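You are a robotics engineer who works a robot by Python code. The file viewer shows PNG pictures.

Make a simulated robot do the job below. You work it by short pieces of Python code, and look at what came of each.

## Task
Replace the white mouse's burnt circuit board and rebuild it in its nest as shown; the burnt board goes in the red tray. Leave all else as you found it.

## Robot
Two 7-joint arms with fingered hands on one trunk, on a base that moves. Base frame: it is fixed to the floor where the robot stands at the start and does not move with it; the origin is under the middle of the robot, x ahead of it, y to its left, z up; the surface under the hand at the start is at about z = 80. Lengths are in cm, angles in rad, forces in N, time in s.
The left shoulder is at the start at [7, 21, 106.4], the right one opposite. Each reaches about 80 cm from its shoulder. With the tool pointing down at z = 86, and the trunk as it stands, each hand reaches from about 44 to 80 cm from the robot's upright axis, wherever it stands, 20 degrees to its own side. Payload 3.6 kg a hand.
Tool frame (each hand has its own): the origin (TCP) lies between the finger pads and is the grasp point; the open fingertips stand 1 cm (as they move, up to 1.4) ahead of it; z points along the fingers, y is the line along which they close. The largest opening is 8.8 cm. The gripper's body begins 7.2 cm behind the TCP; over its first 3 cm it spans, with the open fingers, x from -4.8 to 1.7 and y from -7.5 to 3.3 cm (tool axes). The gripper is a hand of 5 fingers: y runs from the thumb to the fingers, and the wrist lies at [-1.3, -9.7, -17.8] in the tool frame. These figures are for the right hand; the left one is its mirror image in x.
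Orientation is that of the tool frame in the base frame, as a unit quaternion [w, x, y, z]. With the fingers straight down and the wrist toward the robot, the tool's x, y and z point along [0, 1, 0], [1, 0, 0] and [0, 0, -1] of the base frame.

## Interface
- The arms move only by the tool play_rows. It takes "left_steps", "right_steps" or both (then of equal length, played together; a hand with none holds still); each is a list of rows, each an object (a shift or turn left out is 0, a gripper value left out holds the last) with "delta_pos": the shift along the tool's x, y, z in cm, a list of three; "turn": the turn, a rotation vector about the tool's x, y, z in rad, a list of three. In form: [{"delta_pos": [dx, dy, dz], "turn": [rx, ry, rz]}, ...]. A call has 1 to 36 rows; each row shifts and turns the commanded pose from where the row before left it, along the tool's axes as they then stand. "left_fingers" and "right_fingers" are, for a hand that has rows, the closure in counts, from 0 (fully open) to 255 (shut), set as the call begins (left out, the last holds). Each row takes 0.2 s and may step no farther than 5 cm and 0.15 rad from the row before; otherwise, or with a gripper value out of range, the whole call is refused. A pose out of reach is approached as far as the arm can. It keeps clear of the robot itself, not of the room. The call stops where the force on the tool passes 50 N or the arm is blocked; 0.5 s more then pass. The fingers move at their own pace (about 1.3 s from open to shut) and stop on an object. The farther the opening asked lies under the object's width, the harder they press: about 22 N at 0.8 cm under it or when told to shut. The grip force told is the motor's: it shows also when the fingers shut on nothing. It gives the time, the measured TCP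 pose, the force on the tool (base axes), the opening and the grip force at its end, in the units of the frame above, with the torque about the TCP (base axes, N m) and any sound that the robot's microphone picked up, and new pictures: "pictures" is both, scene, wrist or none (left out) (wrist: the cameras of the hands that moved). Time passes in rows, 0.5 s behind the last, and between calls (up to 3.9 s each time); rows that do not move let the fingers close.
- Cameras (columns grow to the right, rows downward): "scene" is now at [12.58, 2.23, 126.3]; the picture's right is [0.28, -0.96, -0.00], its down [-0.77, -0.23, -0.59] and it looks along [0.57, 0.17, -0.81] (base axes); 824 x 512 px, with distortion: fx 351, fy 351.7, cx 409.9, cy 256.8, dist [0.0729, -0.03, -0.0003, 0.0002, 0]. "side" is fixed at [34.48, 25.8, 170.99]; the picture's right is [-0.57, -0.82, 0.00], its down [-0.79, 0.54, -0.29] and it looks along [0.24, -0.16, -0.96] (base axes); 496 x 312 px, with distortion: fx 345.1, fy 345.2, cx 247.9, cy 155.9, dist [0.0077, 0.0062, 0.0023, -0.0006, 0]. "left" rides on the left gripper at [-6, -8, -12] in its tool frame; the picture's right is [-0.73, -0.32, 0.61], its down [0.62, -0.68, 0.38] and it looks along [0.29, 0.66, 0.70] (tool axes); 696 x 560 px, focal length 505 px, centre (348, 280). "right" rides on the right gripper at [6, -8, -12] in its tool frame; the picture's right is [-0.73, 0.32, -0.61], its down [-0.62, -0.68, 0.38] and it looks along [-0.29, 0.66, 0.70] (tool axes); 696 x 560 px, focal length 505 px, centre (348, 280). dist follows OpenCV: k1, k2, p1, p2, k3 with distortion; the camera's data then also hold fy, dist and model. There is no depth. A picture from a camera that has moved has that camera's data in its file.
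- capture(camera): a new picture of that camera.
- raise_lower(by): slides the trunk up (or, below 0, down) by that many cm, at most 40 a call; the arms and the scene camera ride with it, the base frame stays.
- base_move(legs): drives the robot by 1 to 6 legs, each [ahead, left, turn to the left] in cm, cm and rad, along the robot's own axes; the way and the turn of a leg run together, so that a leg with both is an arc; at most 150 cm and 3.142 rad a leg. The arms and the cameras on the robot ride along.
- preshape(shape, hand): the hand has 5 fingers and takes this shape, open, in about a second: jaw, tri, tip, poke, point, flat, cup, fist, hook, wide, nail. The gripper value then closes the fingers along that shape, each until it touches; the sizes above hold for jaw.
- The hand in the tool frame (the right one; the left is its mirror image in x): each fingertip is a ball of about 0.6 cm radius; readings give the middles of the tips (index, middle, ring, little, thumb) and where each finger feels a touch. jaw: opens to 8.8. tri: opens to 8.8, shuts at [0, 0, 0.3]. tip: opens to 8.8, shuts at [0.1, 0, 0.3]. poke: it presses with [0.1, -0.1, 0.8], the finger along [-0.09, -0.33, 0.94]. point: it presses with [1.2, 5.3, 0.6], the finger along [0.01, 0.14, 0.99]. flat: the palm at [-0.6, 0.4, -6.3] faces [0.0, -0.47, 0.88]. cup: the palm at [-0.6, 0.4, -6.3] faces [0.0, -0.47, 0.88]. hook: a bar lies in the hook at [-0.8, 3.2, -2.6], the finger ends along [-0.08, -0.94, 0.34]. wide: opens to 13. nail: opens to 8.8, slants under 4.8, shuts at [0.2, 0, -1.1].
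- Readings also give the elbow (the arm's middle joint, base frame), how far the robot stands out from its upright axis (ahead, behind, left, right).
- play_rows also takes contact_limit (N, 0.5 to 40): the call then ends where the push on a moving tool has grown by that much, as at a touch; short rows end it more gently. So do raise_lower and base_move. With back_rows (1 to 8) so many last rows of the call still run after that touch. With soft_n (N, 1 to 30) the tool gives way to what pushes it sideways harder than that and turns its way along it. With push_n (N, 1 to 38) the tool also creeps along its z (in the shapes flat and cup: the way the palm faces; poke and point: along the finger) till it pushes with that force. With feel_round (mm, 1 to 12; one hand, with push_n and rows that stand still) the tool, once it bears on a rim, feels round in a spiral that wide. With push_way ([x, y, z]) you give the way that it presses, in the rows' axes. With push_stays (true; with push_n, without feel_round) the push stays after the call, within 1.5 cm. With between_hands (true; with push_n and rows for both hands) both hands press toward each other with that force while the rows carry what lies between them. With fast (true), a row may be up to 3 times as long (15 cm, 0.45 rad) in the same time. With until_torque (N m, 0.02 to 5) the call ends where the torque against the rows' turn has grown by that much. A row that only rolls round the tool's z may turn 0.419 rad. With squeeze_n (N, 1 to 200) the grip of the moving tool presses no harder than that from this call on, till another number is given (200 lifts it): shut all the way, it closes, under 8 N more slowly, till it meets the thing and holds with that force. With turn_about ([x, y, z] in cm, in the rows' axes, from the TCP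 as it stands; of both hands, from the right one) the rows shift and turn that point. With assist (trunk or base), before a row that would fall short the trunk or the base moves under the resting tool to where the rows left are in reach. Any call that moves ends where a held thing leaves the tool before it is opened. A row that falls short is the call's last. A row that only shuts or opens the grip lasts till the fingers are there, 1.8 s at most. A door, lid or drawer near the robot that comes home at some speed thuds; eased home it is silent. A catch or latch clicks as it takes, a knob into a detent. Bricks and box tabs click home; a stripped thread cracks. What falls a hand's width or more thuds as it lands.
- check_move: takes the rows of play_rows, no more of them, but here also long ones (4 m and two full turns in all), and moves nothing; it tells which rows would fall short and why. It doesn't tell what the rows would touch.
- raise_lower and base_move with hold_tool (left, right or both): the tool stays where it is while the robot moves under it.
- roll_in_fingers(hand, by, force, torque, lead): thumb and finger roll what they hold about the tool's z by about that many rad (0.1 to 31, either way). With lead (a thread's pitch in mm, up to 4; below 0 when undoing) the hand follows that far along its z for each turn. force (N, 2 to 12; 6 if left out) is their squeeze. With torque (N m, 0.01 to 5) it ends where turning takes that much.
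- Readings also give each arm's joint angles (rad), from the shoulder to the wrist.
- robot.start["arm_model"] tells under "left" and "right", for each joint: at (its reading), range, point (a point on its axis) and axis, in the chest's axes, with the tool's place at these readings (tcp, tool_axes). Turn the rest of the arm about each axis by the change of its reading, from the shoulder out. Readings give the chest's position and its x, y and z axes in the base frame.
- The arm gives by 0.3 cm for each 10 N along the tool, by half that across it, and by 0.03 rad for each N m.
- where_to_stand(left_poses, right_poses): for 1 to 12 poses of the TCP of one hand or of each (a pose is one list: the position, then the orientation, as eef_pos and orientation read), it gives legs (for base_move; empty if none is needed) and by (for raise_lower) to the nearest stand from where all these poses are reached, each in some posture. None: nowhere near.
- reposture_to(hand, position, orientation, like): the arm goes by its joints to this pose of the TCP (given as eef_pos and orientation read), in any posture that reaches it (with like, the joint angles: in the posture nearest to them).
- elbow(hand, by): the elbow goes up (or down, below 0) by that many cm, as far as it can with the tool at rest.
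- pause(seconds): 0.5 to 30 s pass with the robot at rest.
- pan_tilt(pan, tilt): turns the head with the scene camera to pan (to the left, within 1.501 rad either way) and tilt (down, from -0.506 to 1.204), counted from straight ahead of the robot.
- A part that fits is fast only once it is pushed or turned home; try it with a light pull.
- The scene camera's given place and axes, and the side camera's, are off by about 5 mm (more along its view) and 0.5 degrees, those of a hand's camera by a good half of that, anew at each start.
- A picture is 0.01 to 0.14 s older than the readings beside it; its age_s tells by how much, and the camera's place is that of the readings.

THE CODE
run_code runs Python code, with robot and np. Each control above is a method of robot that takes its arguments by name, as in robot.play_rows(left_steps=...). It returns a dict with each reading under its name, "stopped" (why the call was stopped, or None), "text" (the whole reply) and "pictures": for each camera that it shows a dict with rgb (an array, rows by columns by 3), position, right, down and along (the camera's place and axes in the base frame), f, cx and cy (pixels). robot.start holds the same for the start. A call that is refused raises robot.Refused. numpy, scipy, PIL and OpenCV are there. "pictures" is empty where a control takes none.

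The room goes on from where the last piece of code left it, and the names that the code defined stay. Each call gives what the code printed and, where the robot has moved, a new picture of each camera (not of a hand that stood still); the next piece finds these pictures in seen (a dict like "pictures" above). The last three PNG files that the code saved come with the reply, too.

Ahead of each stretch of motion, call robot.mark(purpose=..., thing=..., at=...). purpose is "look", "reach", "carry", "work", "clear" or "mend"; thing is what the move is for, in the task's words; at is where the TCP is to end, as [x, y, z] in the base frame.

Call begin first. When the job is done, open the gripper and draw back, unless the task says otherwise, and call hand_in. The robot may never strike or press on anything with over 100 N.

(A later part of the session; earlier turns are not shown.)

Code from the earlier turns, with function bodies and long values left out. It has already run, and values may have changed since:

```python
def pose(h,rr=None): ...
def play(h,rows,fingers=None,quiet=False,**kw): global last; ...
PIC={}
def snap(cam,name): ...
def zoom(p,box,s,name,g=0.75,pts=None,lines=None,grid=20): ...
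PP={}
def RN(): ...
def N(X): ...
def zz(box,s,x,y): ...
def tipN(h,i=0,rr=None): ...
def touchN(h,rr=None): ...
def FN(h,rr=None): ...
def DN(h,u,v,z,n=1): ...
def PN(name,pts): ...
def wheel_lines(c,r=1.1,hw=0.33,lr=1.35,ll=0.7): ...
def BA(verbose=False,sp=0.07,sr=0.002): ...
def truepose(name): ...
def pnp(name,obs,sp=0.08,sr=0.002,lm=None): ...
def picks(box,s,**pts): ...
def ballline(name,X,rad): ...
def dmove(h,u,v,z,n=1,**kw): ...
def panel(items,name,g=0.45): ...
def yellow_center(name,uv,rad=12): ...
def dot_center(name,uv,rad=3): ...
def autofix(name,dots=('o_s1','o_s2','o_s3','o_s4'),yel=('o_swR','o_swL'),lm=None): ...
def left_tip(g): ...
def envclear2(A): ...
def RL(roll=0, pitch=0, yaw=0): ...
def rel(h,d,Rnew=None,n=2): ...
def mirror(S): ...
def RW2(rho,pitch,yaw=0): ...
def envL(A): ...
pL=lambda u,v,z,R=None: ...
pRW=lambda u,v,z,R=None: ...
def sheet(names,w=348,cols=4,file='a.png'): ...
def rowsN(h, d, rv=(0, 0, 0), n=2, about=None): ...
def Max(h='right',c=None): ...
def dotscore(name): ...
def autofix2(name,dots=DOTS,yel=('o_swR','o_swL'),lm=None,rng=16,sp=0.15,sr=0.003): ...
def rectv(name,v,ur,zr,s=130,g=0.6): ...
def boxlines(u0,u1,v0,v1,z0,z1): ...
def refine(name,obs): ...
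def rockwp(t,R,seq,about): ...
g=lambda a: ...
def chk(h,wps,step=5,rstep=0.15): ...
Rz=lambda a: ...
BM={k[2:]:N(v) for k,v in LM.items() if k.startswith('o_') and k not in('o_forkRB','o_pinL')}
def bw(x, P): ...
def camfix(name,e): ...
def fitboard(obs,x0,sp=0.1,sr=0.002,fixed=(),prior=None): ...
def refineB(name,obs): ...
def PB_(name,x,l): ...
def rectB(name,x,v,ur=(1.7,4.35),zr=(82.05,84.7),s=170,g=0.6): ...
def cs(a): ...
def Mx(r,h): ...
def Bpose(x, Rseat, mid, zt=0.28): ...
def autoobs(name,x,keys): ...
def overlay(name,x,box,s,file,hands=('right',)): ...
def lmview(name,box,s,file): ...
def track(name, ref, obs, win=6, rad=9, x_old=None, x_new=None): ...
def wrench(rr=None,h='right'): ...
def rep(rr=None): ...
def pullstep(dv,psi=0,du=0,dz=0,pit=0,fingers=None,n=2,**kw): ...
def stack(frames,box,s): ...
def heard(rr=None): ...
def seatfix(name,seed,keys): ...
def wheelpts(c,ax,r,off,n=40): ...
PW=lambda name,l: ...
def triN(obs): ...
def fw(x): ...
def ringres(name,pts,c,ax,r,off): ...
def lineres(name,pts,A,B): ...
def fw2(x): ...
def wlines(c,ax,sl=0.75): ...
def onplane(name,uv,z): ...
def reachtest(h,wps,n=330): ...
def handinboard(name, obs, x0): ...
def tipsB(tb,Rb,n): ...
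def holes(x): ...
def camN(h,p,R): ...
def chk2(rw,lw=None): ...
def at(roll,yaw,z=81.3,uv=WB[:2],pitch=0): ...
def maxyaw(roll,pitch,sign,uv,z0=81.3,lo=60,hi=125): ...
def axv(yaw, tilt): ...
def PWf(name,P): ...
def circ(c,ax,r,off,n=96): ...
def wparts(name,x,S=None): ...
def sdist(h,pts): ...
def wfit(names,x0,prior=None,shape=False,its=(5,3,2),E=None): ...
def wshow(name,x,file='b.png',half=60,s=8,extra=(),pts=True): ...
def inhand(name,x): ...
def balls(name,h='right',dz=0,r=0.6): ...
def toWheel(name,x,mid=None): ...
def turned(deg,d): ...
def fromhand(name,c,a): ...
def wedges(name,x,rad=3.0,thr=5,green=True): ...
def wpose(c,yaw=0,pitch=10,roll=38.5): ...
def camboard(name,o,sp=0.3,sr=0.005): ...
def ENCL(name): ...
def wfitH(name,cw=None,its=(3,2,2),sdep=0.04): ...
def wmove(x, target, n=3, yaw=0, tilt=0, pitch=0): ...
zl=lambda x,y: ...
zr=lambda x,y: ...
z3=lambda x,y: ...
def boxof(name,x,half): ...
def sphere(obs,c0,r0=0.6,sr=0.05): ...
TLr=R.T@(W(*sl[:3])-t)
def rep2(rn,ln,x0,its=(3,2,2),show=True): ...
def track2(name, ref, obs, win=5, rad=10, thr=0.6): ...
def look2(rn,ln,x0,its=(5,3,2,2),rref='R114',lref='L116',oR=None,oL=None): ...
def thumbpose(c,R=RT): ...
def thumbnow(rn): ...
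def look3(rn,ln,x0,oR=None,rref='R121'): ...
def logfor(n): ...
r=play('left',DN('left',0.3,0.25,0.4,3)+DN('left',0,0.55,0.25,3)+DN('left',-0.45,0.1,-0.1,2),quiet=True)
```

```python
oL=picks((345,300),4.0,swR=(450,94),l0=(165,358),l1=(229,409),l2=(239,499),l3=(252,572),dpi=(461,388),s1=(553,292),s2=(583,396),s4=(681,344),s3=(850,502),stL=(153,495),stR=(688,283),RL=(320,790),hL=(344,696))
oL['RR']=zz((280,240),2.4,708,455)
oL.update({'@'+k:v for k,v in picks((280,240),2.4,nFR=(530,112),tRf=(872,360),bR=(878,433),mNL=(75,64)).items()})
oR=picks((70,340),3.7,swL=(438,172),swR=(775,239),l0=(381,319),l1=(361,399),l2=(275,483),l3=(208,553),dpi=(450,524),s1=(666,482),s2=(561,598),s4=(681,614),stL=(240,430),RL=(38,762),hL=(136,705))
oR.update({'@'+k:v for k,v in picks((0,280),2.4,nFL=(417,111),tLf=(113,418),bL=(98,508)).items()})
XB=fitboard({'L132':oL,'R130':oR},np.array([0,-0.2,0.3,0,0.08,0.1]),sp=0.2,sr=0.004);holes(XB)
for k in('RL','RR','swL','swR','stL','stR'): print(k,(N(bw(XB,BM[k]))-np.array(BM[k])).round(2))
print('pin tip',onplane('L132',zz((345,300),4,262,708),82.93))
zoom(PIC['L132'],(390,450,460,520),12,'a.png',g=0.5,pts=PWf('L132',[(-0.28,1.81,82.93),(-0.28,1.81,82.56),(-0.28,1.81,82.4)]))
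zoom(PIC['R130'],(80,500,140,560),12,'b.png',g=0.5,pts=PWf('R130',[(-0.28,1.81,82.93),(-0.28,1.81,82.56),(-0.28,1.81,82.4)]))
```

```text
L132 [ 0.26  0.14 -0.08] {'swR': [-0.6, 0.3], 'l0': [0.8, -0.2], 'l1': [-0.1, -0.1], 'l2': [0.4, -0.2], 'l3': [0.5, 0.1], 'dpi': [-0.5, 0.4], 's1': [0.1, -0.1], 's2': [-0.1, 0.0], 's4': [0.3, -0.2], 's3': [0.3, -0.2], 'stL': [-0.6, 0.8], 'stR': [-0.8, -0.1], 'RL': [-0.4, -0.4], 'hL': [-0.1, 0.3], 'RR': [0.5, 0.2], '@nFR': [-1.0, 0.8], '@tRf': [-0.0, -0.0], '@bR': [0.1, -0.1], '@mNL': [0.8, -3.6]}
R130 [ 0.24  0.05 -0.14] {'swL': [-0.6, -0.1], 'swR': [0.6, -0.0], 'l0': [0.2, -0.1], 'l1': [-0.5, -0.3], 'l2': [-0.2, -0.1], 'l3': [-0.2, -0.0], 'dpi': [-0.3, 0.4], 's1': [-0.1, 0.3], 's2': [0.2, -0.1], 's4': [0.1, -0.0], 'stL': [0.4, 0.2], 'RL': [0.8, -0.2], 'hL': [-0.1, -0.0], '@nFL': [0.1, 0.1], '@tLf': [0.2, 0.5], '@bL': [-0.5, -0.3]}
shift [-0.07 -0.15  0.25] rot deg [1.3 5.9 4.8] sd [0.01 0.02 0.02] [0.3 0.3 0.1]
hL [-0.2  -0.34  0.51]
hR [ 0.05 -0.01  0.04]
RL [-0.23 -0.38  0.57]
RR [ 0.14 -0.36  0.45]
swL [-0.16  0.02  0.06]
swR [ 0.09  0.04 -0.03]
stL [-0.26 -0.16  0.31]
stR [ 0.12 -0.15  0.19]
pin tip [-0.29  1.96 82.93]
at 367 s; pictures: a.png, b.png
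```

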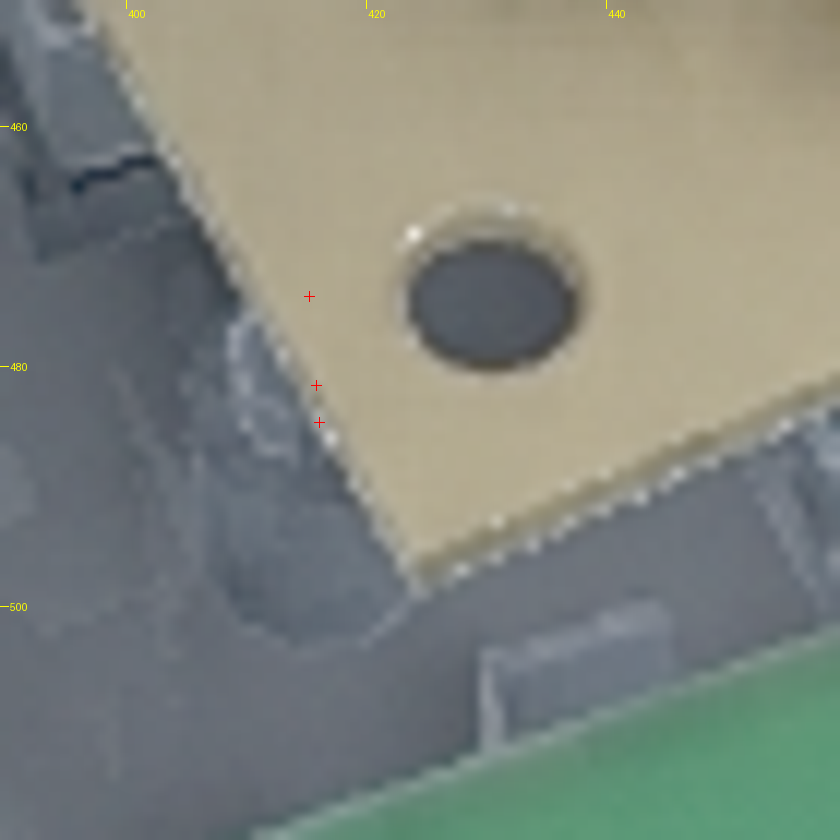

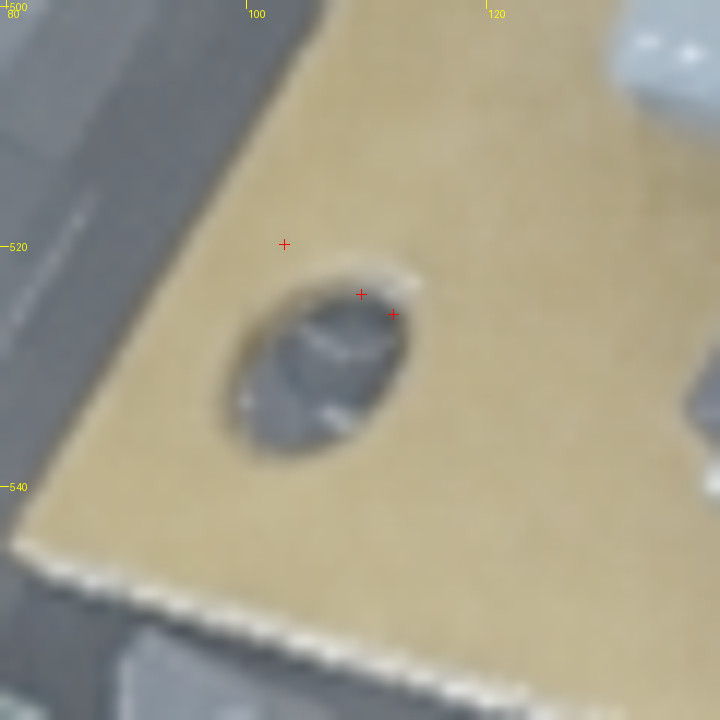

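```python
PPn={n:PP[n].copy() for n in('L132','R130')}
camboard('L132',{k:v for k,v in oL.items() if k[0]!='@'},sp=5,sr=0.2);camboard('R130',{k:v for k,v in oR.items() if k[0]!='@'},sp=5,sr=0.2)
tip=triN({'L132':zz((345,300),4,519,126),'R130':zz((70,340),3.7,722,317)});print('axle end',tip)
ax=axv(0,-15);x30=wfit(['L132','R130'],np.r_[tip[0]+1.355*ax,0,-15],its=(6,4,3,2))
ax=axv(x30[3],x30[4]);print('tip',x30[:3]+0.73*ax,'end',x30[:3]-1.355*ax,'at fork',x30[:3]+ax*(-0.78-x30[1])/ax[1])
wshow('L132',x30,'a.png',half=55,s=8.5,extra=ENCL('L132'),pts=False);wshow('R130',x30,'b.png',half=55,s=8.5,extra=ENCL('R130'),pts=False)
t,R=truepose('L132');print('left tip (board frame)',N(t+R@TLr))
PPb={n:PP[n].copy() for n in PPn};PP.update(PPn)
t,R=truepose('L132');print('left tip (nest frame)',N(t+R@TLr),'thumb',thumbnow('R130'))
```

```text
L132 [-0.5   1.83 -0.05] [-6.45 -2.95 -2.9 ] {'swR': [-0.5, 0.2], 'l0': [0.9, -0.3], 'l1': [0.0, -0.2], 'l2': [0.5, -0.3], 'l3': [0.6, 0.1], 'dpi': [-0.4, 0.4], 's1': [0.1, -0.1], 's2': [-0.1, 0.0], 's4': [0.2, -0.1], 's3': [0.1, -0.1], 'stL': [-0.4, 0.7], 'stR': [-0.8, -0.1], 'RL': [-0.3, -0.4], 'hL': [-0.0, 0.3], 'RR': [0.3, 0.3]}
R130 [-1.06  1.73 -0.66] [-5.77 -5.1  -1.12] {'swL': [-0.5, 0.1], 'swR': [0.7, -0.0], 'l0': [0.3, 0.0], 'l1': [-0.4, -0.2], 'l2': [-0.2, -0.0], 'l3': [-0.2, 0.0], 'dpi': [-0.3, 0.3], 's1': [-0.0, 0.2], 's2': [0.2, -0.1], 's4': [0.1, -0.1], 'stL': [0.4, 0.3], 'RL': [0.6, -0.2], 'hL': [-0.2, -0.0]}
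axle end (array([ 3.03, -1.55, 83.5 ]), array([-0.7, -0.7,  0.2,  0.9]))
wheel [  3.04  -0.22  83.2    0.11 -12.54] sd [0.   0.   0.   0.15 0.15] rms px 0.35 {'L132': {'t': 82, 'l': 39, 's': 1}, 'R130': {'t': 83, 'l': 25, 's': 0}}
tip [ 3.04  0.5  83.04] end [ 3.04 -1.54 83.49] at fork [ 3.04 -0.78 83.32]
left tip (board frame) [ 3.33  1.84 83.43]
left tip (nest frame) [ 3.18  1.79 83.55] thumb [ 2.61 -2.65 83.43]
at 367 s; pictures: a.png, b.png
```

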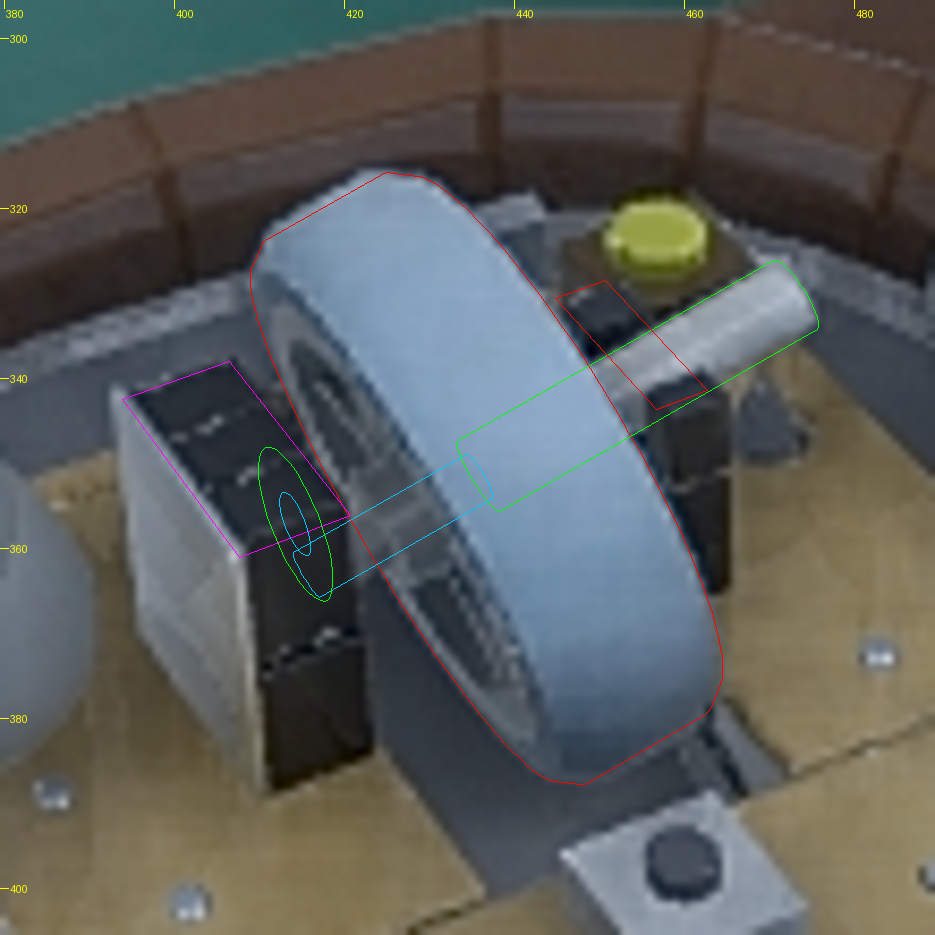

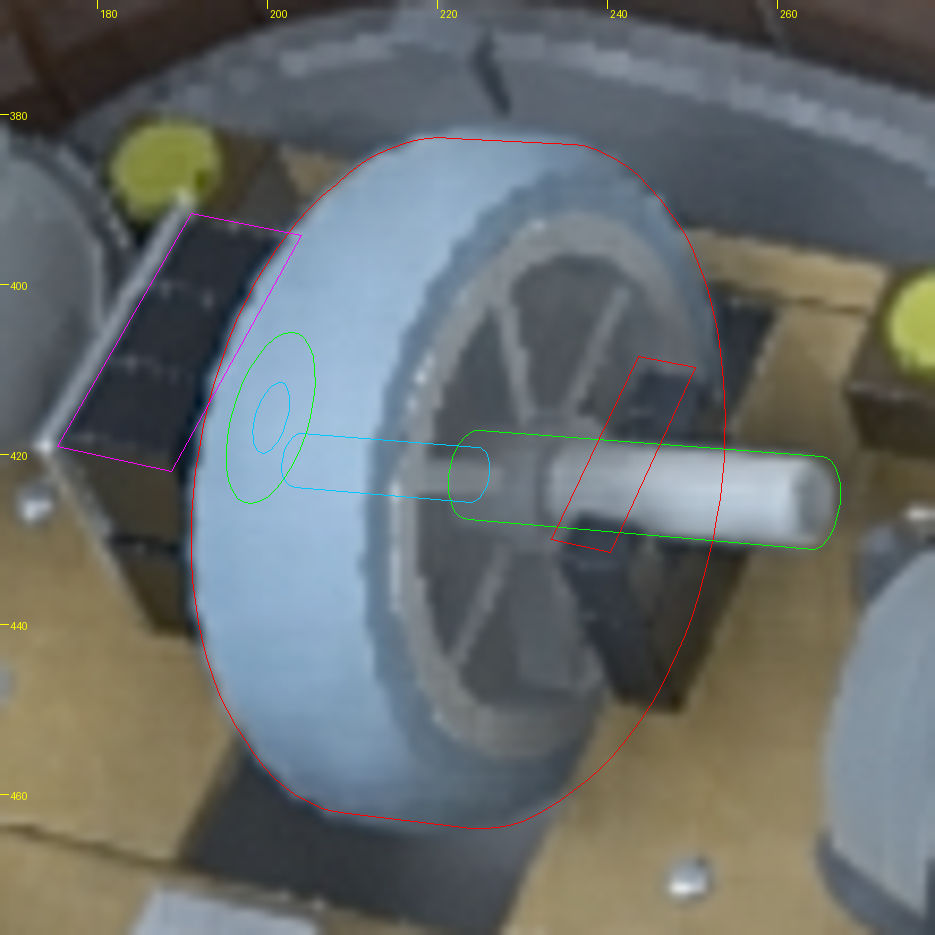

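```python
print('enc rear face',N(bw(XB,(2.56,0.95,83.7))),N(bw(XB,(2.56,0.55,83.4))))
lt=N(t+R@TLr)
robot.mark(purpose='mend',thing='new circuit board',at=[float(x) for x in pose('left')[0]+RN()@(np.array([2.1,1.0,83.8])-lt)])
r=play('left',DN('left',*(np.array([2.3,1.85,83.8])-lt),2)+DN('left',-0.65,-0.2,0,2)+DN('left',0.1,-0.6,0,2),contact_limit=2,quiet=True);rep();print(touchN('left'))
LMKL=['@nFR','@tRf','@bR'];LMKR=['@nFL','@tLf','@bL']
def lookB(ln,rn,x_old,x_new,refs,rad=14):
    obs={}
    for cam,n,(ref,o) in(('left',ln,refs[0]),('right',rn,refs[1])):
        snap(cam,n);PP[n]=PP[ref].copy()
        obs[n]=track(n,ref,{k:v for k,v in o.items() if k!='@mNL'},x_old=x_old,x_new=x_new,rad=rad)
    x=fitboard(obs,x_new,sp=0.2,sr=0.004);holes(x)
    t,R=truepose(ln);print('left tip',N(t+R@TLr))
    zoom(PIC[ln],(345,300,595,545),3.8,'a.png',pts=PB_(ln,x,list(BM.values())));zoom(PIC[rn],(70,340,340,560),3.7,'b.png',pts=PB_(rn,x,list(BM.values())))
    return x
XB2=lookB('L133','R131',XB,XB,[('L132',oL),('R130',oR)])
```

```text
enc rear face [ 2.52  0.84 83.89] [ 2.53  0.45 83.58]
F [ 0.6  0.7 -0.4] Mmid [1.7 1.5 1.1] gap 3.83 grip 0.2 I [ 7.84 -2.56 82.87] T [ 2.7  -2.64 83.36] | touch [] | L [-0.1  0.3 -0.4] [] None
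[]
L133 [-0.04  0.29 -0.01] {'swR': [-0.0, 0.1], 'dpi': [-0.2, 0.1], 's3': [-0.1, -0.4], 'stR': [0.1, 0.1], 'RL': [-0.4, -0.6], 'hL': [0.6, 0.6], 'RR': [0.2, 0.2]}
R131 [ 0.21  0.11 -0.06] {'swL': [-0.3, 0.0], 'swR': [0.6, -0.2], 'dpi': [-0.3, 0.2], 's1': [-0.3, 0.2], 's2': [0.1, -0.0], 's4': [0.1, 0.0], 'hL': [0.2, -0.1], '@nFL': [0.0, 0.0]}
shift [-0.02 -0.08  0.12] rot deg [1.2 5.6 4.8] sd [0.07 0.1  0.12] [0.4 0.3 0.2]
hL [-0.15 -0.27  0.36]
hR [ 0.1   0.06 -0.07]
left tip [ 1.81  1.19 83.67]
at 369 s; pictures: scene, left, side, a.png, b.png
```

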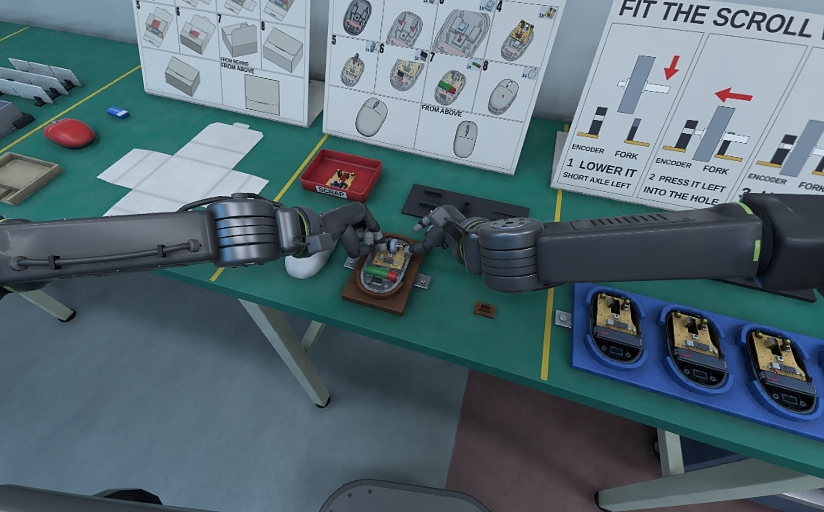

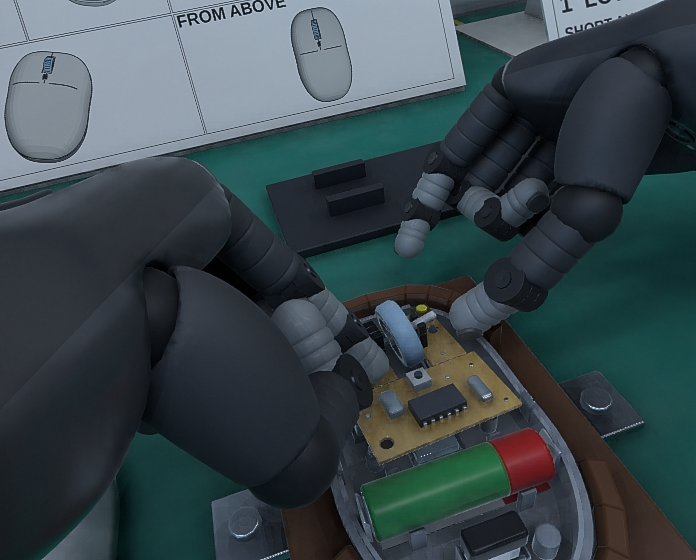

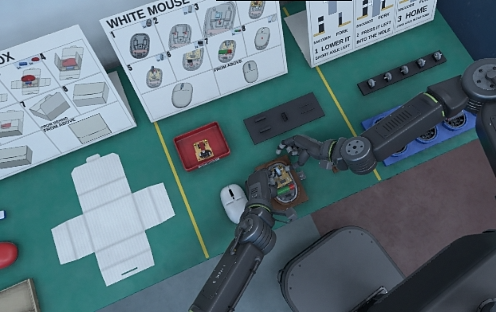

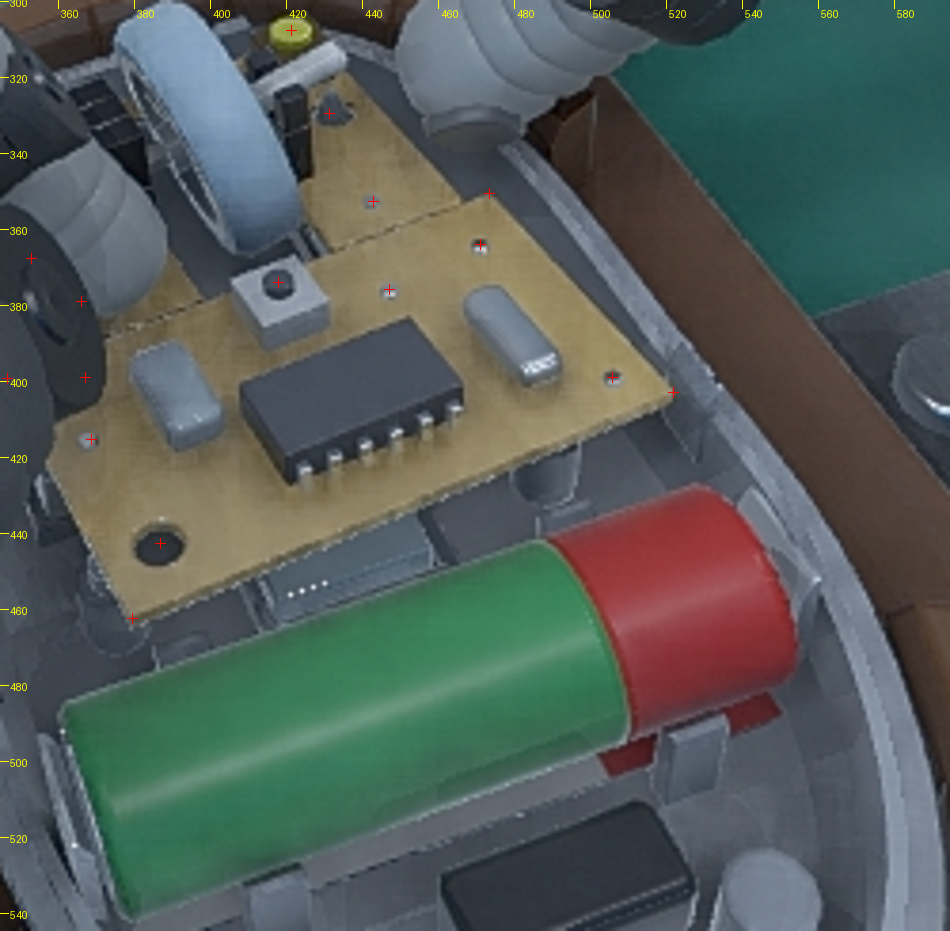

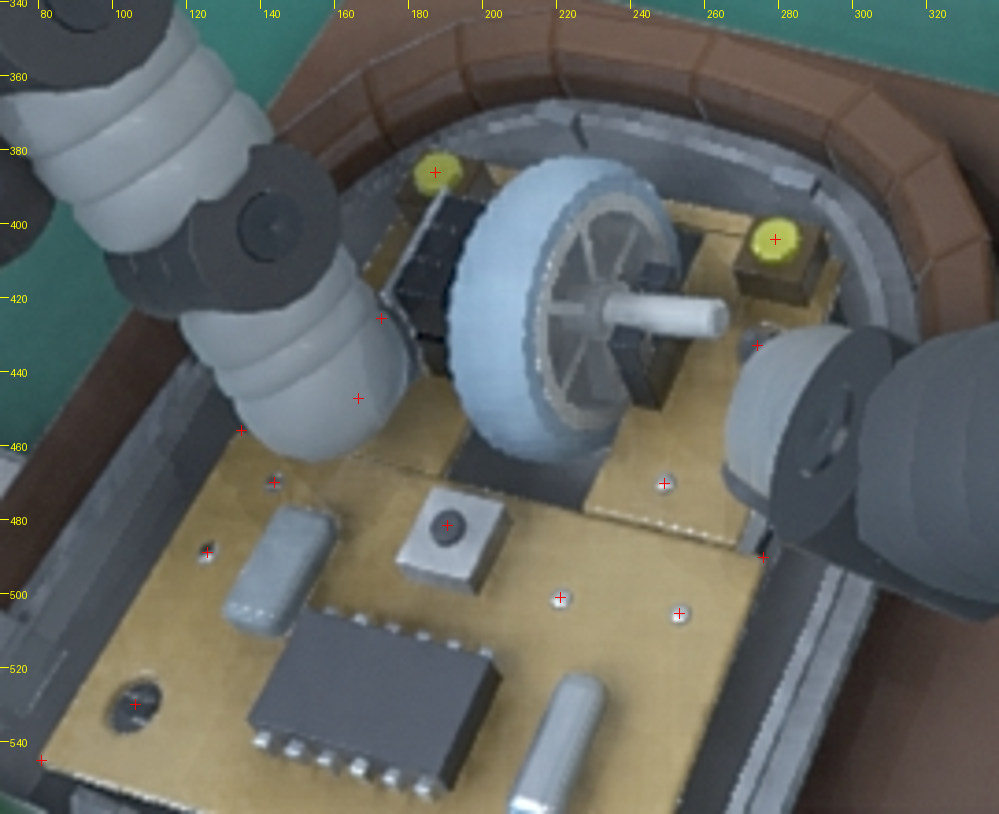

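```python
r=play('left',DN('left',0.1,-0.15,-0.03,1)+DN('left',0.28,0,0,4),contact_limit=1.5,quiet=True);rep();print(touchN('left'))
def lookR(rn,x0,ref='R130',o=None,xr=None):
    snap('right',rn);PP[rn]=PP[ref].copy()
    oo=track(rn,ref,o or oR,x_old=XB if xr is None else xr,x_new=x0,rad=12)
    x=fitboard({rn:oo},x0,sp=0.2,sr=0.004,fixed=(rn,),prior=lambda x:(N(bw(x[:6],BM['hR']))-N(bw(XB,BM['hR'])))/0.04);holes(x)
    zoom(PIC[rn],(70,340,340,560),3.7,'b.png',pts=PB_(rn,x,list(BM.values())));return x
XB3=lookR('R132',XB)
snap('left','L134');zoom(PIC['L134'],(335,280,565,510),4.1,'a.png')
```

```text
F [ 0.5 -0.   0.6] Mmid [-0.9 -1.   2.1] gap 3.83 grip 0.0 I [ 7.84 -2.56 82.87] T [ 2.7  -2.64 83.36] | touch [] | L [ 0.2 -0.2 -0.2] [] None
[]
R132 [ 0.24  0.05 -0.14] {'swR': [-5.2, 1.8], 's1': [-0.2, -0.4], 's2': [1.4, 0.1], 'stL': [0.2, -0.2], '@nFL': [-0.1, 0.1]}
shift [-0.14 -0.11  0.42] rot deg [-12.2  22.6   4.6] sd [0.02 0.03 0.06] [0.5 1.3 0.4]
hL [-0.19 -0.23  0.89]
hR [-0.08 -0.02  0.11]
at 371 s; pictures: scene, left, side, b.png, a.png
```

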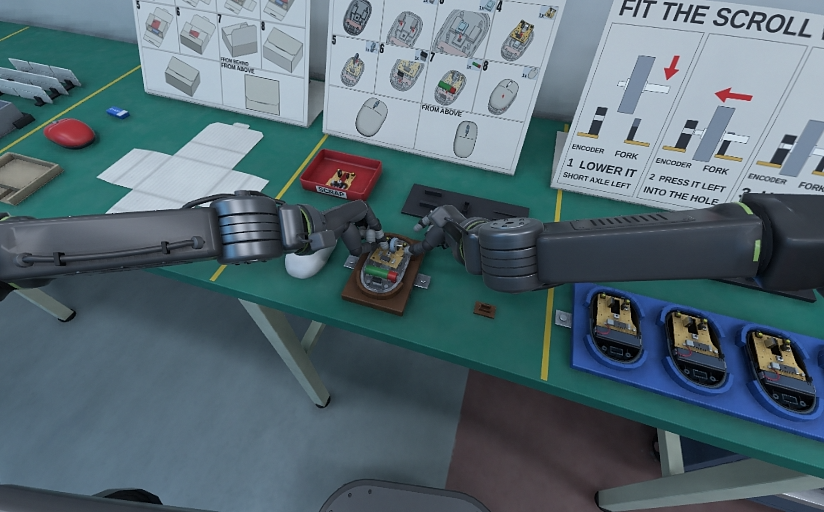

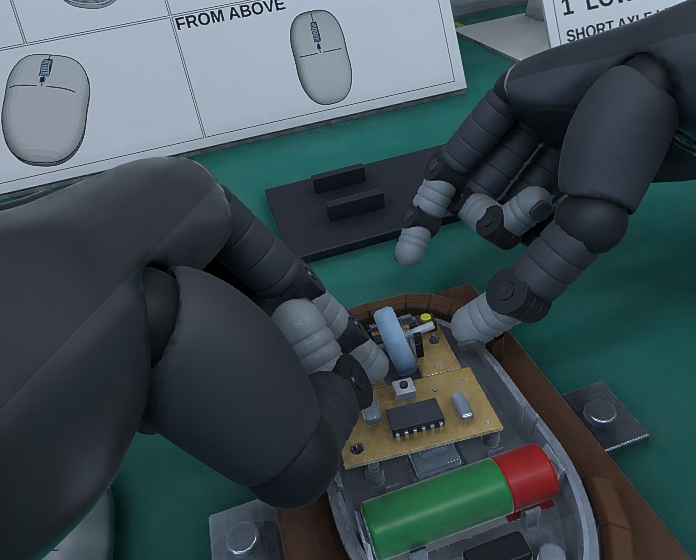

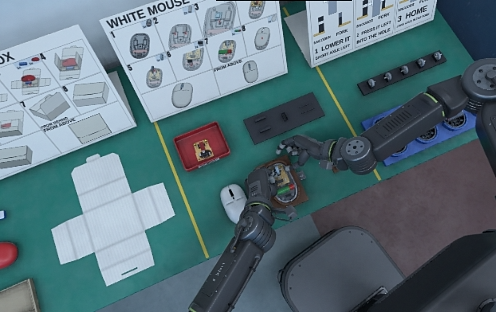

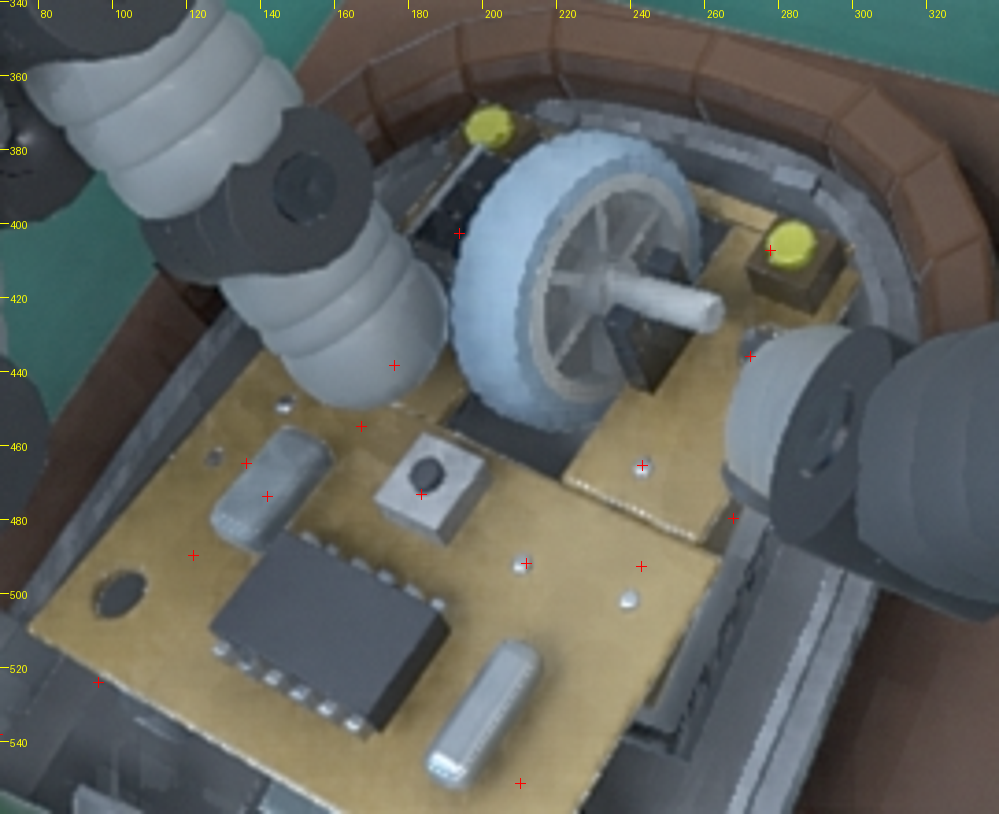

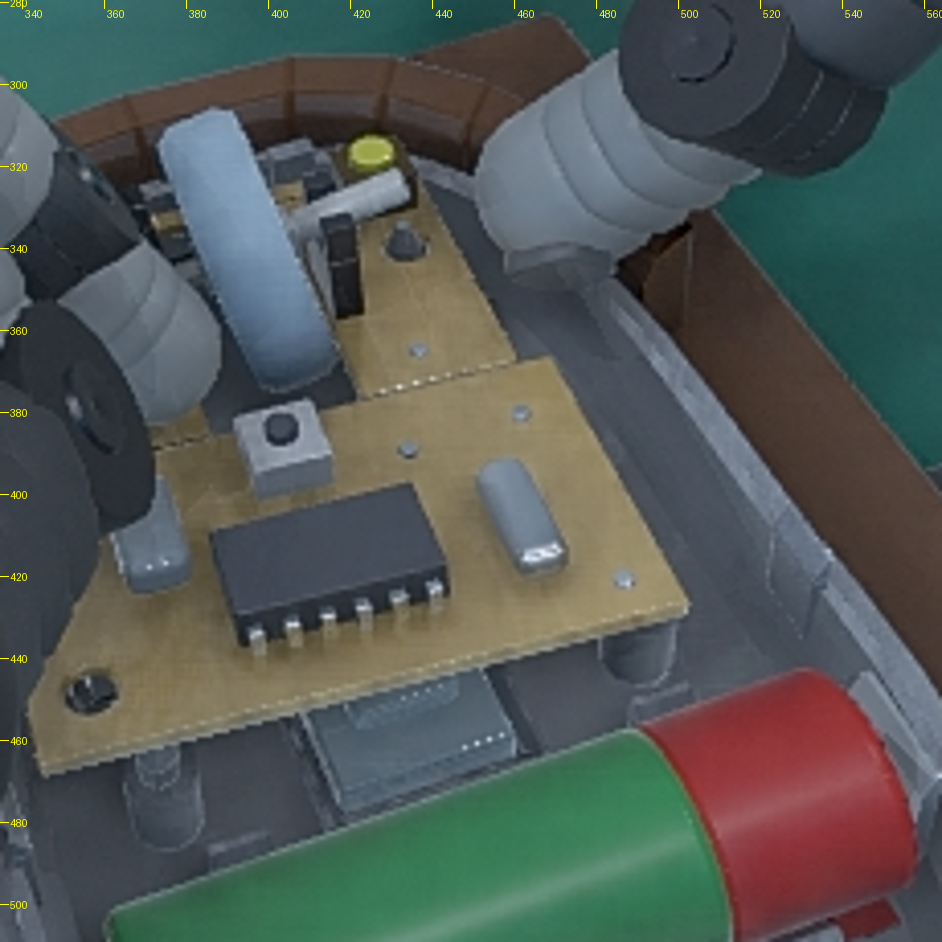

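```python
oR2_=picks((70,340),3.7,swL=(488,126),swR=(790,244),l2=(285,404),l3=(213,457),dpi=(426,474),s1=(641,468),s2=(521,564),s4=(629,600),RL=(28,630),hL=(119,593))
oR2_.update({k:v for k,v in oR.items() if k[0]=='@'})
oL2_=picks((335,280),4.1,swR=(371,153),dpi=(282,427),s1=(419,350),s2=(407,449),s4=(520,413),s3=(623,578),stR=(551,357),RR=(689,603),RL=(44,768),hL=(91,692))
oL2_['@nFR']=zz((335,280),4.1,551,12)
PP['L134']=PP['L132'].copy()
XB3=fitboard({'L134':oL2_,'R132':oR2_},np.array([0,0.1,0.3,0,0.1,-0.08]),sp=0.2,sr=0.004,fixed=('R132',));holes(XB3)
for k in('RL','RR','swL','swR','stL','stR'): print(k,(N(bw(XB3,BM[k]))-np.array(BM[k])).round(2))
t,R=truepose('L134');print('left tip',N(t+R@TLr),'enc rear',N(bw(XB3,(2.56,0.95,83.7))),N(bw(XB3,(2.56,0.55,83.3))))
print('pin',onplane('L134',zz((335,280),4.1,158,772),82.42))
zoom(PIC['L134'],(335,420,415,500),11,'a.png',g=0.55,pts=PWf('L134',[(-0.28,1.81,82.93),(-0.28,1.81,82.56),(-0.28,1.81,82.4)]))
```

```text
L134 [0.07 0.07 0.03] {'swR': [-0.0, 0.0], 'dpi': [-0.3, 0.3], 's1': [-0.1, -0.0], 's2': [0.4, 0.2], 's4': [0.3, -0.2], 's3': [0.2, -0.0], 'stR': [-0.5, -0.3], 'RR': [-0.1, 0.2], 'RL': [-0.5, -0.1], 'hL': [0.4, -0.1], '@nFR': [0.1, 0.2]}
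R132 [ 0.24  0.05 -0.14] {'swL': [-0.3, 0.2], 'swR': [0.2, -0.1], 'l2': [0.1, -0.3], 'l3': [-0.2, 0.7], 'dpi': [0.1, -0.1], 's1': [0.1, 0.1], 's2': [-0.1, -0.1], 's4': [-0.2, 0.3], 'RL': [-0.0, -0.1], 'hL': [0.3, -0.1], '@nFL': [0.0, -0.0], '@tLf': [0.1, 0.4], '@bL': [-0.6, -0.4]}
shift [0.22 0.14 0.19] rot deg [-0.2  6.7 -5.8] sd [0.01 0.01 0.02] [0.3 0.3 0.1]
hL [0.42 0.35 0.41]
hR [ 0.04 -0.01  0.02]
RL [0.47 0.39 0.46]
RR [0.02 0.42 0.51]
swL [ 0.41 -0.09 -0.09]
swR [ 0.09 -0.08 -0.06]
stL [0.44 0.14 0.17]
stR [-0.01  0.16  0.21]
left tip [ 2.18  0.98 83.83] enc rear [ 3.    1.01 83.78] [ 2.91  0.61 83.39]
pin [-0.26  1.88 82.42]
at 371 s; pictures: a.png
```

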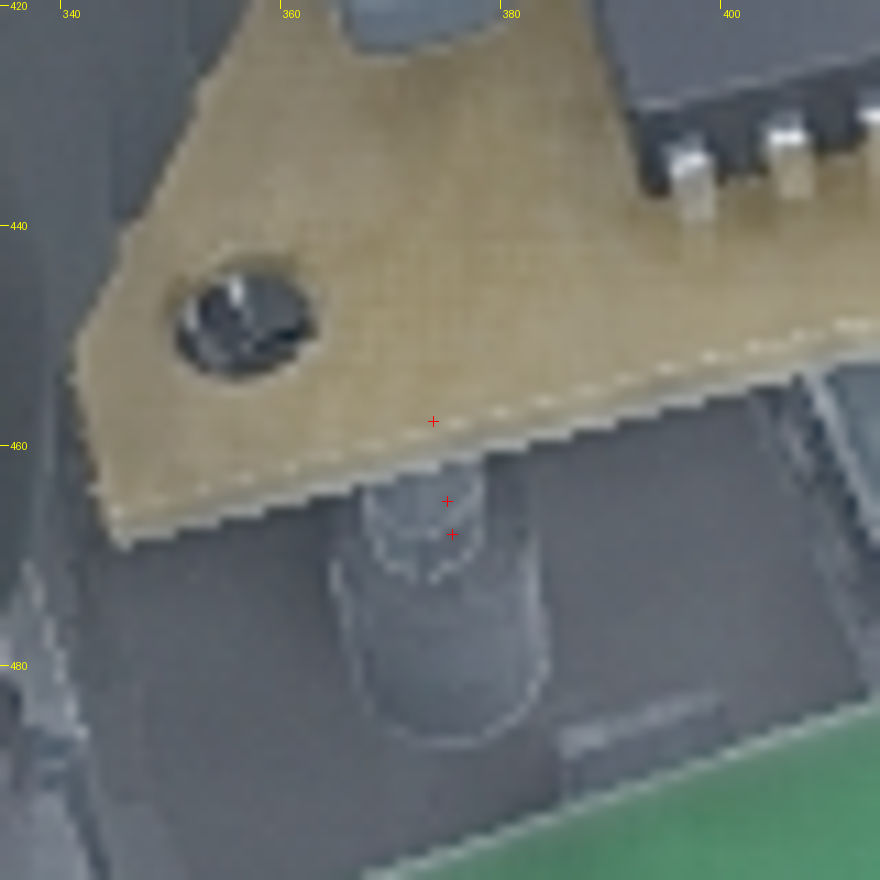

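```python
print('cap front',N(bw(XB3,(1.1,1.2,82.95))),triN({'L133':zz((345,300),3.8,160,352),'R131':zz((70,340),3.7,308,512)}) if False else '')
r=play('left',DN('left',-0.1,0.25,0,1)+DN('left',-0.03,0.25,-0.23,2)+DN('left',-0.28,-0.15,0,4),contact_limit=1.5,quiet=True);rep();print(touchN('left'))
def lookR(rn,x0,ref,o,xr,rad=10):
    snap('right',rn);PP[rn]=PP['R130'].copy()
    oo=track(rn,ref,o,x_old=xr,x_new=x0,rad=rad)
    x=fitboard({rn:oo},x0,sp=0.2,sr=0.004,fixed=(rn,),prior=lambda x:(N(bw(x[:6],BM['hR']))-N(bw(XB,BM['hR'])))/0.04);holes(x)
    zoom(PIC[rn],(70,340,340,560),3.7,'b.png',pts=PB_(rn,x,list(BM.values())));return x
XB4=lookR('R133',XB3,'R132',oR2_,XB3)
snap('left','L135');zoom(PIC['L135'],(335,280,565,510),4.1,'a.png')
```

```text
cap front [ 1.49  1.41 83.2 ] 
F [-0.3  0.1  0.3] Mmid [-3.8 -1.8  2.9] gap 3.83 grip 0.0 I [ 7.84 -2.57 82.87] T [ 2.7  -2.65 83.36] | touch [] | L [0.6 1.  1.4] [] stopped in row 7 (left hand): the force on the tool changed by as much as was asked; the commanded pose now lies on the row's line, as far along as the tool got
[(0, [1.93, 1.39, 83.04], [0.02, -0.02, -0.37])]
R133 [ 0.24  0.05 -0.14] {'swL': [-0.3, 0.0], 'swR': [0.4, 0.1], 'dpi': [0.1, -0.2], 's1': [0.2, -0.1], 's2': [-0.3, -0.2], 's4': [-0.1, 0.2], 'RL': [-0.1, 0.1], 'hL': [0.4, 0.0], '@nFL': [0.0, -0.0]}
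shift [0.11 0.12 0.21] rot deg [-0.1  6.4 -4.3] sd [0.01 0.02 0.02] [0.4 0.4 0.2]
hL [0.26 0.27 0.43]
hR [-0.02  0.01  0.04]
at 373 s; pictures: scene, left, side, b.png, a.png
```

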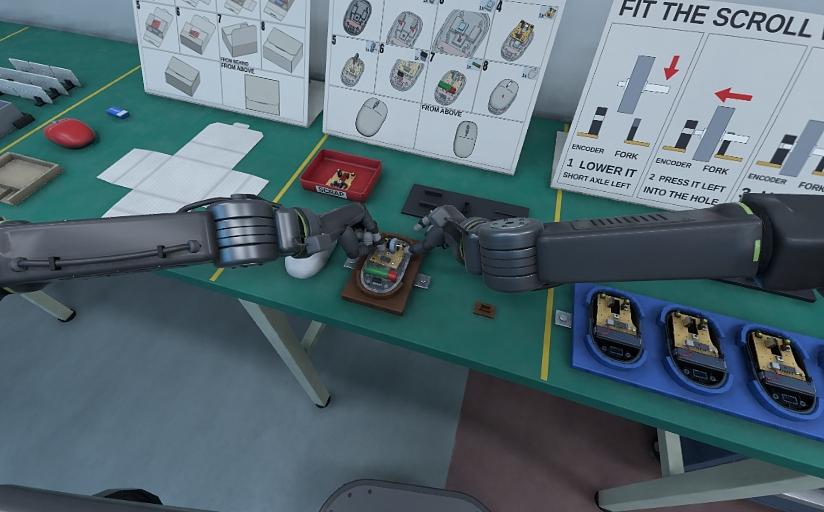

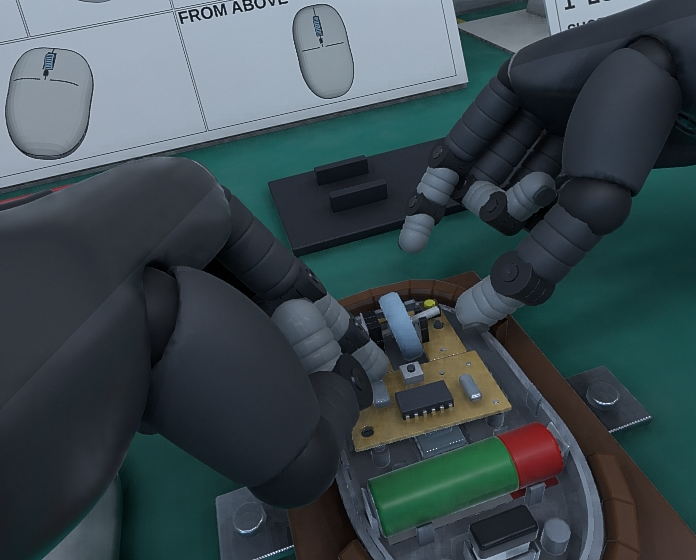

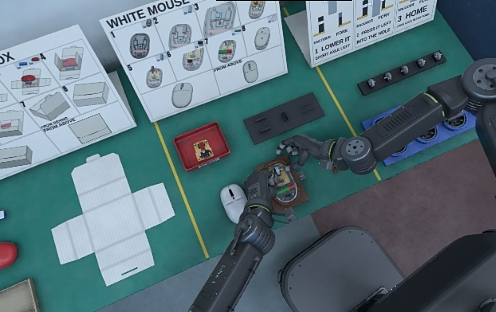

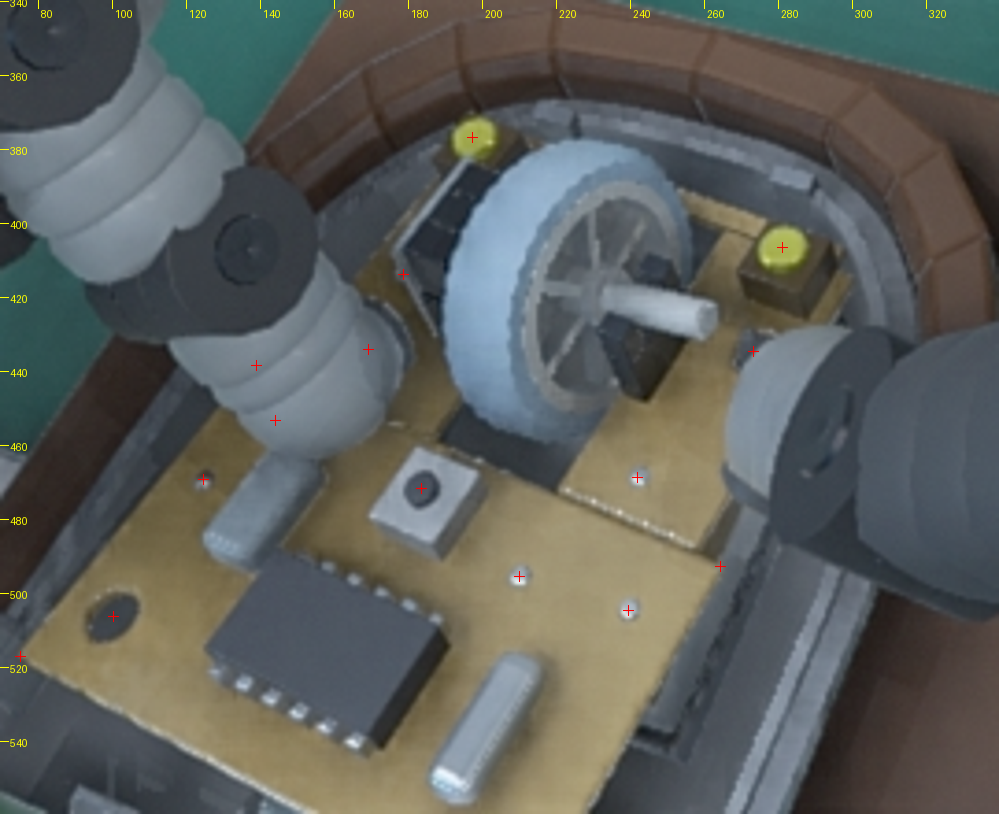

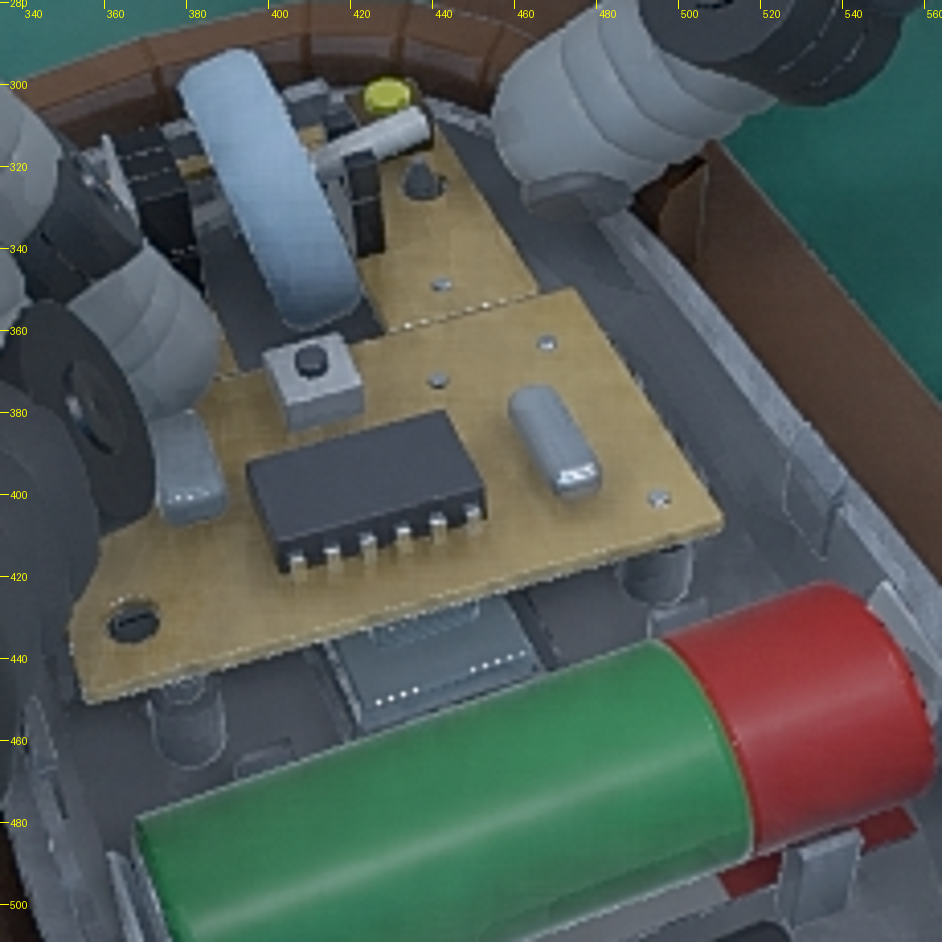

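```python
r=play('left',DN('left',-0.22,-0.15,-0.04,5),contact_limit=3,quiet=True);rep();print(touchN('left'))
oR3_=picks((70,340),3.7,swL=(474,137),swR=(783,247),l3=(204,480),dpi=(422,488),s1=(638,477),s2=(519,576),s4=(628,609),RL=(20,656),hL=(112,616));oR3_.update({k:v for k,v in oR.items() if k[0]=='@'})
XB5=lookR('R134',np.array([0.03,0.03,0.15,0,0.07,-0.02]),'R133',oR3_,XB4,rad=12)
snap('left','L136');zoom(PIC['L136'],(335,280,565,510),4.1,'a.png')
```

```text
F [-0.5 -0.1 -0.1] Mmid [ 0.8  1.  -1.1] gap 3.83 grip 0.1 I [ 7.84 -2.56 82.85] T [ 2.7  -2.65 83.36] | touch [] | L [2.6 0.9 2.3] [] None
[(0, [1.68, 1.42, 83.02], [-0.1, -0.06, -0.38])]
R134 [ 0.24  0.05 -0.14] {'swL': [-0.1, 0.1], 'swR': [0.1, 0.2], 'l3': [-0.6, -0.2], 'dpi': [-0.0, -0.4], 's1': [0.2, 0.0], 's2': [0.1, 0.1], 's4': [-0.3, -0.1], 'RL': [0.4, 0.2], '@nFL': [0.3, -0.0], '@tLf': [1.6, -9.4], '@bL': [1.9, -10.4]}
shift [-0.03  0.02  0.04] rot deg [-0.2 -0.2 -0.4] sd [0.01 0.01 0.03] [0.4 0.5 0.2]
hL [-0.02  0.03  0.03]
hR [-0.04  0.01  0.05]
at 375 s; pictures: scene, side, b.png, a.png
```

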